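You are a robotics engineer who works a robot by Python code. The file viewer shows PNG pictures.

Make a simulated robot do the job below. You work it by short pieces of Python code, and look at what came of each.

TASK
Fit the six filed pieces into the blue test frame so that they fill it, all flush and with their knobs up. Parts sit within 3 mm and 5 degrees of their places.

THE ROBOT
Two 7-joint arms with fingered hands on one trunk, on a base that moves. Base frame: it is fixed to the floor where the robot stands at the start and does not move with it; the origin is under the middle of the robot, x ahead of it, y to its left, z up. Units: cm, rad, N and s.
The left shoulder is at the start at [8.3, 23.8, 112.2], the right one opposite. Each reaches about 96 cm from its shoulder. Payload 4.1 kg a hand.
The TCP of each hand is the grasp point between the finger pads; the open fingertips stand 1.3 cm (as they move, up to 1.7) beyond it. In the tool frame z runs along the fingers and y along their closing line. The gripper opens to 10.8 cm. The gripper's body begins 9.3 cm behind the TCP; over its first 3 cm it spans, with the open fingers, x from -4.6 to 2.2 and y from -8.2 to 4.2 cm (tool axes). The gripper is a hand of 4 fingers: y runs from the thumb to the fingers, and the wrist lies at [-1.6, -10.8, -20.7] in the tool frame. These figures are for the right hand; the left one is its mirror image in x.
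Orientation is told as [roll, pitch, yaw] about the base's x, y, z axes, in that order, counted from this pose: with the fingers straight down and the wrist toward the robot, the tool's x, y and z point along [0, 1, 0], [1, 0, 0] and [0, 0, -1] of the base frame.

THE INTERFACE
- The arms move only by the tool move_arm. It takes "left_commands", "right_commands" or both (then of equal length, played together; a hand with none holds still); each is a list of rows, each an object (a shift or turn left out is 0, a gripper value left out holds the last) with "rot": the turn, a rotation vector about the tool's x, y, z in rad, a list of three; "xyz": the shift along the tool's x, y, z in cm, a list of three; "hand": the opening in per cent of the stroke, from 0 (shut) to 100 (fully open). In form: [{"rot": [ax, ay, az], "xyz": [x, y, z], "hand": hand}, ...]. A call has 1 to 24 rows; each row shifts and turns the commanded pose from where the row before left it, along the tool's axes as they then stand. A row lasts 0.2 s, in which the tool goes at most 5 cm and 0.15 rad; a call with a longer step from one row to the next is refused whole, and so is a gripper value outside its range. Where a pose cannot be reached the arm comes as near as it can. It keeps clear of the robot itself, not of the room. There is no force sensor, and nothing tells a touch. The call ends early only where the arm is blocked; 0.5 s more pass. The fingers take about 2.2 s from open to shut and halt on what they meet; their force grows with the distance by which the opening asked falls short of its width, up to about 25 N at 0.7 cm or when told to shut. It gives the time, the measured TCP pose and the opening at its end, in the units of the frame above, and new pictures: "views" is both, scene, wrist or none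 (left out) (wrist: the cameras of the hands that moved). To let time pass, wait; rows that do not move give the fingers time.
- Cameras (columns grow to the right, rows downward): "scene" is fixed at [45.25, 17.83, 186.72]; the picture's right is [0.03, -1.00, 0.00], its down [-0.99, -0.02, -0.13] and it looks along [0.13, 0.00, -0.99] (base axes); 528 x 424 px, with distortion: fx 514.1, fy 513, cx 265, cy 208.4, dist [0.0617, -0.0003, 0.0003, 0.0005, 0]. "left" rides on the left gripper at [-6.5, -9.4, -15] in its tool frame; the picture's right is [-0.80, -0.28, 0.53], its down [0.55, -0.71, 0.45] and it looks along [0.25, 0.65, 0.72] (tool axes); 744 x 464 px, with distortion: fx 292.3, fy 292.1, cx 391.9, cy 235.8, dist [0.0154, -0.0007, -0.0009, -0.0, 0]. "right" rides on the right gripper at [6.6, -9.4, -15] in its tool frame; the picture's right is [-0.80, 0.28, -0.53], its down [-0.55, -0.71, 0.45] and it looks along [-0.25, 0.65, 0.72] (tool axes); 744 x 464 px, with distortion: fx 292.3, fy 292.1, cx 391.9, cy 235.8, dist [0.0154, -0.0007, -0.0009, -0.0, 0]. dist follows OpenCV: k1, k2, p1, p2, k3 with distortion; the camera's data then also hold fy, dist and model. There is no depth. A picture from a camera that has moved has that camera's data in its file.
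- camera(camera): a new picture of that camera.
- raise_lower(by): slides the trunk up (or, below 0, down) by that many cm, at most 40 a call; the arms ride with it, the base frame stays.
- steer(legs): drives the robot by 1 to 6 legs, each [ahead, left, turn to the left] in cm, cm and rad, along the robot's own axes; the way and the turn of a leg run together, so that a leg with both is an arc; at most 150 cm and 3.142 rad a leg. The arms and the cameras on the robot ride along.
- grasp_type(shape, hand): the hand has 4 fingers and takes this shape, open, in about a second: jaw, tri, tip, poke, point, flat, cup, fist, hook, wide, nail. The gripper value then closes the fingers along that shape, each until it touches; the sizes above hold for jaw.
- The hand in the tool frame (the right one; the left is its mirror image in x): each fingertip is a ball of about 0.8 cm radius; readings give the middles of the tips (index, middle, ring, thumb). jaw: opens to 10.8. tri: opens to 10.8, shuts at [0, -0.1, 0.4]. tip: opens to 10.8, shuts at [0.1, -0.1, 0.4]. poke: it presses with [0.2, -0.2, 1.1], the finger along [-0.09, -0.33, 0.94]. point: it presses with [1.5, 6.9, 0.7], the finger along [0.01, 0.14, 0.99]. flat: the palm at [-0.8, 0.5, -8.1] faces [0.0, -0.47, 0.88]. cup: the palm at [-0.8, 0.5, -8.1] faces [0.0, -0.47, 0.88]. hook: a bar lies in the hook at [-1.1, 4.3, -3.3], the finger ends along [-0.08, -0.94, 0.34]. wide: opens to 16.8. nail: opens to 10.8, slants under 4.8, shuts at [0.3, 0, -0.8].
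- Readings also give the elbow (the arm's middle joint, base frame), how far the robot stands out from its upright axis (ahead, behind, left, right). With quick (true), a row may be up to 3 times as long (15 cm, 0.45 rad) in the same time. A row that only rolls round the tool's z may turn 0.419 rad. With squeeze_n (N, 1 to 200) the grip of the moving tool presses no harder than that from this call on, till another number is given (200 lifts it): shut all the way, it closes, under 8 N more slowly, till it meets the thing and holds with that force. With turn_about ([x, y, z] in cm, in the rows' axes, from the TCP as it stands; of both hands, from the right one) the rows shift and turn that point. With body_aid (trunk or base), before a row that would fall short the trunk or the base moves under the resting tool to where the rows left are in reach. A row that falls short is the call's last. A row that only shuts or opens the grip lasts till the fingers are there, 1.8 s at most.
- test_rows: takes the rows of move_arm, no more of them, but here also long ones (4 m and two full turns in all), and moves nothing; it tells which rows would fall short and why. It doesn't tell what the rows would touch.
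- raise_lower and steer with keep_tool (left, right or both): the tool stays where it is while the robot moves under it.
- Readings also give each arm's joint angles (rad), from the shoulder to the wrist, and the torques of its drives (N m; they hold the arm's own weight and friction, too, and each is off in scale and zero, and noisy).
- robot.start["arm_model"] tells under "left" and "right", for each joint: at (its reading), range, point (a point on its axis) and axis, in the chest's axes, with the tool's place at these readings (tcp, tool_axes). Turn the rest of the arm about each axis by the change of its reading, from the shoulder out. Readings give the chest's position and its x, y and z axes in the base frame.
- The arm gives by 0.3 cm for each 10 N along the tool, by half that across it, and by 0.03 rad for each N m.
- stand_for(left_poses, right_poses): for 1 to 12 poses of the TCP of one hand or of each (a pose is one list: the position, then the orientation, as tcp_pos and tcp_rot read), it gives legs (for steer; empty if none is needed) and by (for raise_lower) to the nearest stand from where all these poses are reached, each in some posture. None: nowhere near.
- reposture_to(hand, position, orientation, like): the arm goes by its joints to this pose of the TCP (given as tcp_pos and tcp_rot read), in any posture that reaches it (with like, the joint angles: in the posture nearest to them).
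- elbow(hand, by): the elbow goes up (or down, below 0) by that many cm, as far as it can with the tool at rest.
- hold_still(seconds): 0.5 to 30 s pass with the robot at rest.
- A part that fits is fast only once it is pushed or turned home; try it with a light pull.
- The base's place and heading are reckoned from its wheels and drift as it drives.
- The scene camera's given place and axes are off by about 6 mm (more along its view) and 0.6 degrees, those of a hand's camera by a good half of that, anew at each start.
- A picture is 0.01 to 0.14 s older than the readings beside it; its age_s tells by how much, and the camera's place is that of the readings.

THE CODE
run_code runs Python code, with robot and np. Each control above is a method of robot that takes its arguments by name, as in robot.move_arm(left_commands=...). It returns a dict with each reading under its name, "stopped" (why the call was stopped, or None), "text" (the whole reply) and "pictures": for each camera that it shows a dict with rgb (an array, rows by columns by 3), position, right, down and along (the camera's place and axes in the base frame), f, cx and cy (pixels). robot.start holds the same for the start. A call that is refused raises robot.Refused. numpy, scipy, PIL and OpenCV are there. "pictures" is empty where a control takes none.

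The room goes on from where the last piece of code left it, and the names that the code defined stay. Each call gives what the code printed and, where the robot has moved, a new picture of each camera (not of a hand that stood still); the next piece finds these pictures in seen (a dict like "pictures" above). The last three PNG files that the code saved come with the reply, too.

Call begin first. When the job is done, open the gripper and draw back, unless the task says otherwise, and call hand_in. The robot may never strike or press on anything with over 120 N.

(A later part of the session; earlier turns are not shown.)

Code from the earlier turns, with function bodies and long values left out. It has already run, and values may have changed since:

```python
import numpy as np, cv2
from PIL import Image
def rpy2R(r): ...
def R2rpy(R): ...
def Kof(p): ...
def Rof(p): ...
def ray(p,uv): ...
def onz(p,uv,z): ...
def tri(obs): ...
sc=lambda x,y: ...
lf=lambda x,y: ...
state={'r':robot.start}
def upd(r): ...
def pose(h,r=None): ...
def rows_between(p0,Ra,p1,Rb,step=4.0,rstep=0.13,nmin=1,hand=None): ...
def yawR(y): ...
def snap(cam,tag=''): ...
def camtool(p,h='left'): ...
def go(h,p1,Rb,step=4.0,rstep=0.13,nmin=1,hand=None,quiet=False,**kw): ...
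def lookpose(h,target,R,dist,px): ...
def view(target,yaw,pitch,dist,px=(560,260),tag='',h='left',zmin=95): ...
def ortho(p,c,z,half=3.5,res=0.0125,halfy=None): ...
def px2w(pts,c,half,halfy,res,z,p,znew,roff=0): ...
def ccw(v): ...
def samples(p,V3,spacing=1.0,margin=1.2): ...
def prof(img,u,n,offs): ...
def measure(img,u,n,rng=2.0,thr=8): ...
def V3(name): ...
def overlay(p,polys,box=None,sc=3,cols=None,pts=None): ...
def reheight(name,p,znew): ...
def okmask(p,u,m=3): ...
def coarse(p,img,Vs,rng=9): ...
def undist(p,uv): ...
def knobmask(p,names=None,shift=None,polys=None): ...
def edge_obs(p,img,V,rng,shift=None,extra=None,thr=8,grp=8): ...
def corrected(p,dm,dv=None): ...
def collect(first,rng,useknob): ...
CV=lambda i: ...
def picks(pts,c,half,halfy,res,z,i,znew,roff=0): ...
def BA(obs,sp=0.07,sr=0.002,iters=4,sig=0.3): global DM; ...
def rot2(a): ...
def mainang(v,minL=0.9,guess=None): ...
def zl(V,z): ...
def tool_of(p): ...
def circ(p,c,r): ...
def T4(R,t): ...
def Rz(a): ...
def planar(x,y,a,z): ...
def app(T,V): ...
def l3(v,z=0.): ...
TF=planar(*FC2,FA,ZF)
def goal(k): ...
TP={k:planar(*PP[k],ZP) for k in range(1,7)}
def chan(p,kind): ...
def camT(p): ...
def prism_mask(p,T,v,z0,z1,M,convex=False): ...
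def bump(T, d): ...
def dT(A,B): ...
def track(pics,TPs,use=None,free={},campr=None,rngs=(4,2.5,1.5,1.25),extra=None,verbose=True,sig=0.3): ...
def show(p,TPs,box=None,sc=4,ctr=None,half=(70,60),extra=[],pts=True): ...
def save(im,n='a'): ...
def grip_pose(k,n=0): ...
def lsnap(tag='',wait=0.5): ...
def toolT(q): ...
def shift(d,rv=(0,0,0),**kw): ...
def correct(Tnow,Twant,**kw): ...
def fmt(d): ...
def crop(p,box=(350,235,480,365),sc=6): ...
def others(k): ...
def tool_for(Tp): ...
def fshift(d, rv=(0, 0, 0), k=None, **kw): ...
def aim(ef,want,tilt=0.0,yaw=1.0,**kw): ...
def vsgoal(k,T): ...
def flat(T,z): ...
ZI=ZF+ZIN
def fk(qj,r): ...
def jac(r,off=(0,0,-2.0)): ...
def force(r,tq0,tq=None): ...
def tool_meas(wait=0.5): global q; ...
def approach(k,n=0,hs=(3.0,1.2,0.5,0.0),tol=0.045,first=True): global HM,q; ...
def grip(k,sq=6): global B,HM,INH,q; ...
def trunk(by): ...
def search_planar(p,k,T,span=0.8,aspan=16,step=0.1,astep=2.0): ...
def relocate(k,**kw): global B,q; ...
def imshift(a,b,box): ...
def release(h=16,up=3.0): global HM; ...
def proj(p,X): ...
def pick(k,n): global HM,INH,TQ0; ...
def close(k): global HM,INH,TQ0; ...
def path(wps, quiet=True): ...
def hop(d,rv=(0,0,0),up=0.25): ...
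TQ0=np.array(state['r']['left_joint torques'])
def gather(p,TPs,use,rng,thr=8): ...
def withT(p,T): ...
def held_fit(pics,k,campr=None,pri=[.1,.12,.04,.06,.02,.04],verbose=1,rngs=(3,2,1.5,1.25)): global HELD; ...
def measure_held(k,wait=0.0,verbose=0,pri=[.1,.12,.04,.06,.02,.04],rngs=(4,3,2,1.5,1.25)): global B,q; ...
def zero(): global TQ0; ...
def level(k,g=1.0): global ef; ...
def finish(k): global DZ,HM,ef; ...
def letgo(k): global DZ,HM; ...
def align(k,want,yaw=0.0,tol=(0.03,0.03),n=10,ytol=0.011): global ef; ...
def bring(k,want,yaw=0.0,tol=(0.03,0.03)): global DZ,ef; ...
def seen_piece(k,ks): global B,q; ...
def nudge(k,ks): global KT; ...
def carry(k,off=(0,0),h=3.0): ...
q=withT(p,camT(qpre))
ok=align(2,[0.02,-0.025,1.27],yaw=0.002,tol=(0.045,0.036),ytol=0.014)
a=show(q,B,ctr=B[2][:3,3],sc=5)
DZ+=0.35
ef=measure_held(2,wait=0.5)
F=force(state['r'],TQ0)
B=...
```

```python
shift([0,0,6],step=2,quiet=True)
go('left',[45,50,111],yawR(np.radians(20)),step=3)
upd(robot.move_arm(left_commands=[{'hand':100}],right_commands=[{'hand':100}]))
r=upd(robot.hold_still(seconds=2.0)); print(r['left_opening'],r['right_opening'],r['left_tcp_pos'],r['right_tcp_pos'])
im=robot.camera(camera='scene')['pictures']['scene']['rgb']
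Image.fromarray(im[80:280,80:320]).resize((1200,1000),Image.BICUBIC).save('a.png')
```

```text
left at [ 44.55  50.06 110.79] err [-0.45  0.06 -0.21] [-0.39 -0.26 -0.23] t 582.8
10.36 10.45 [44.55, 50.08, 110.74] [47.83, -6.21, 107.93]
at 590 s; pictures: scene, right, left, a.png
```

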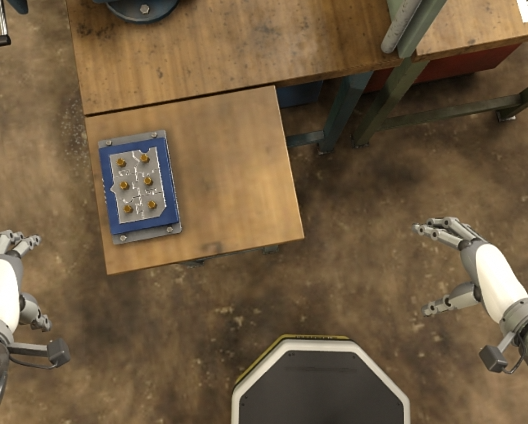

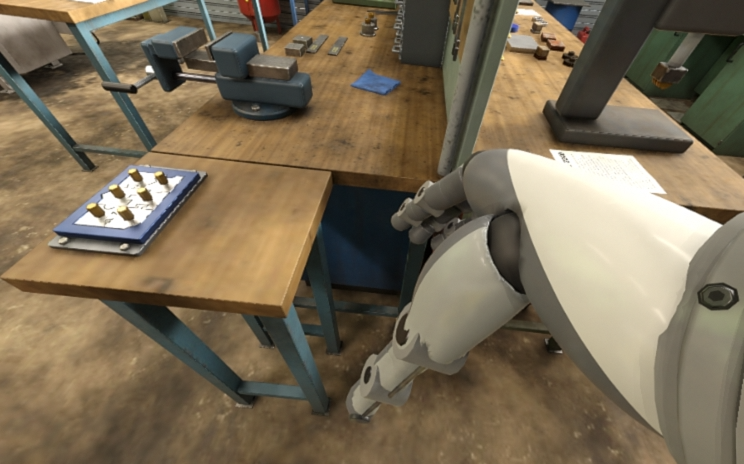

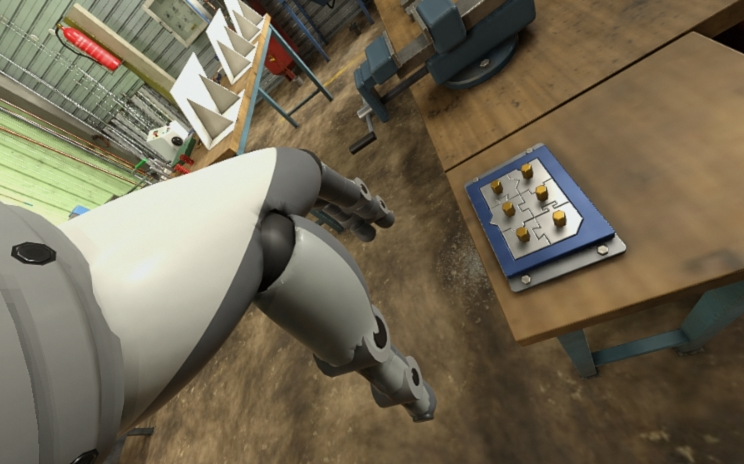

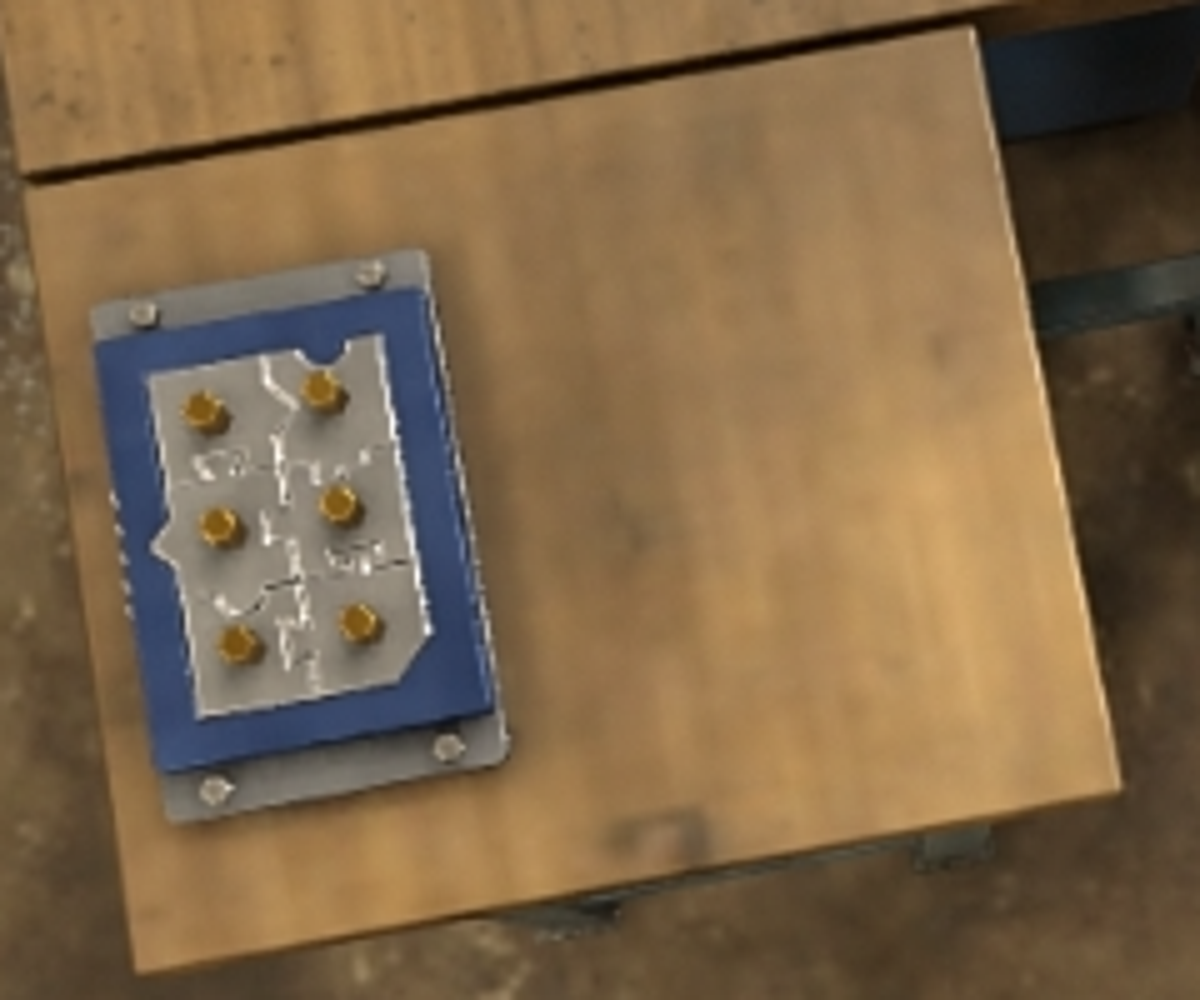

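Request:
hand_in()

```text
Handed in.
```

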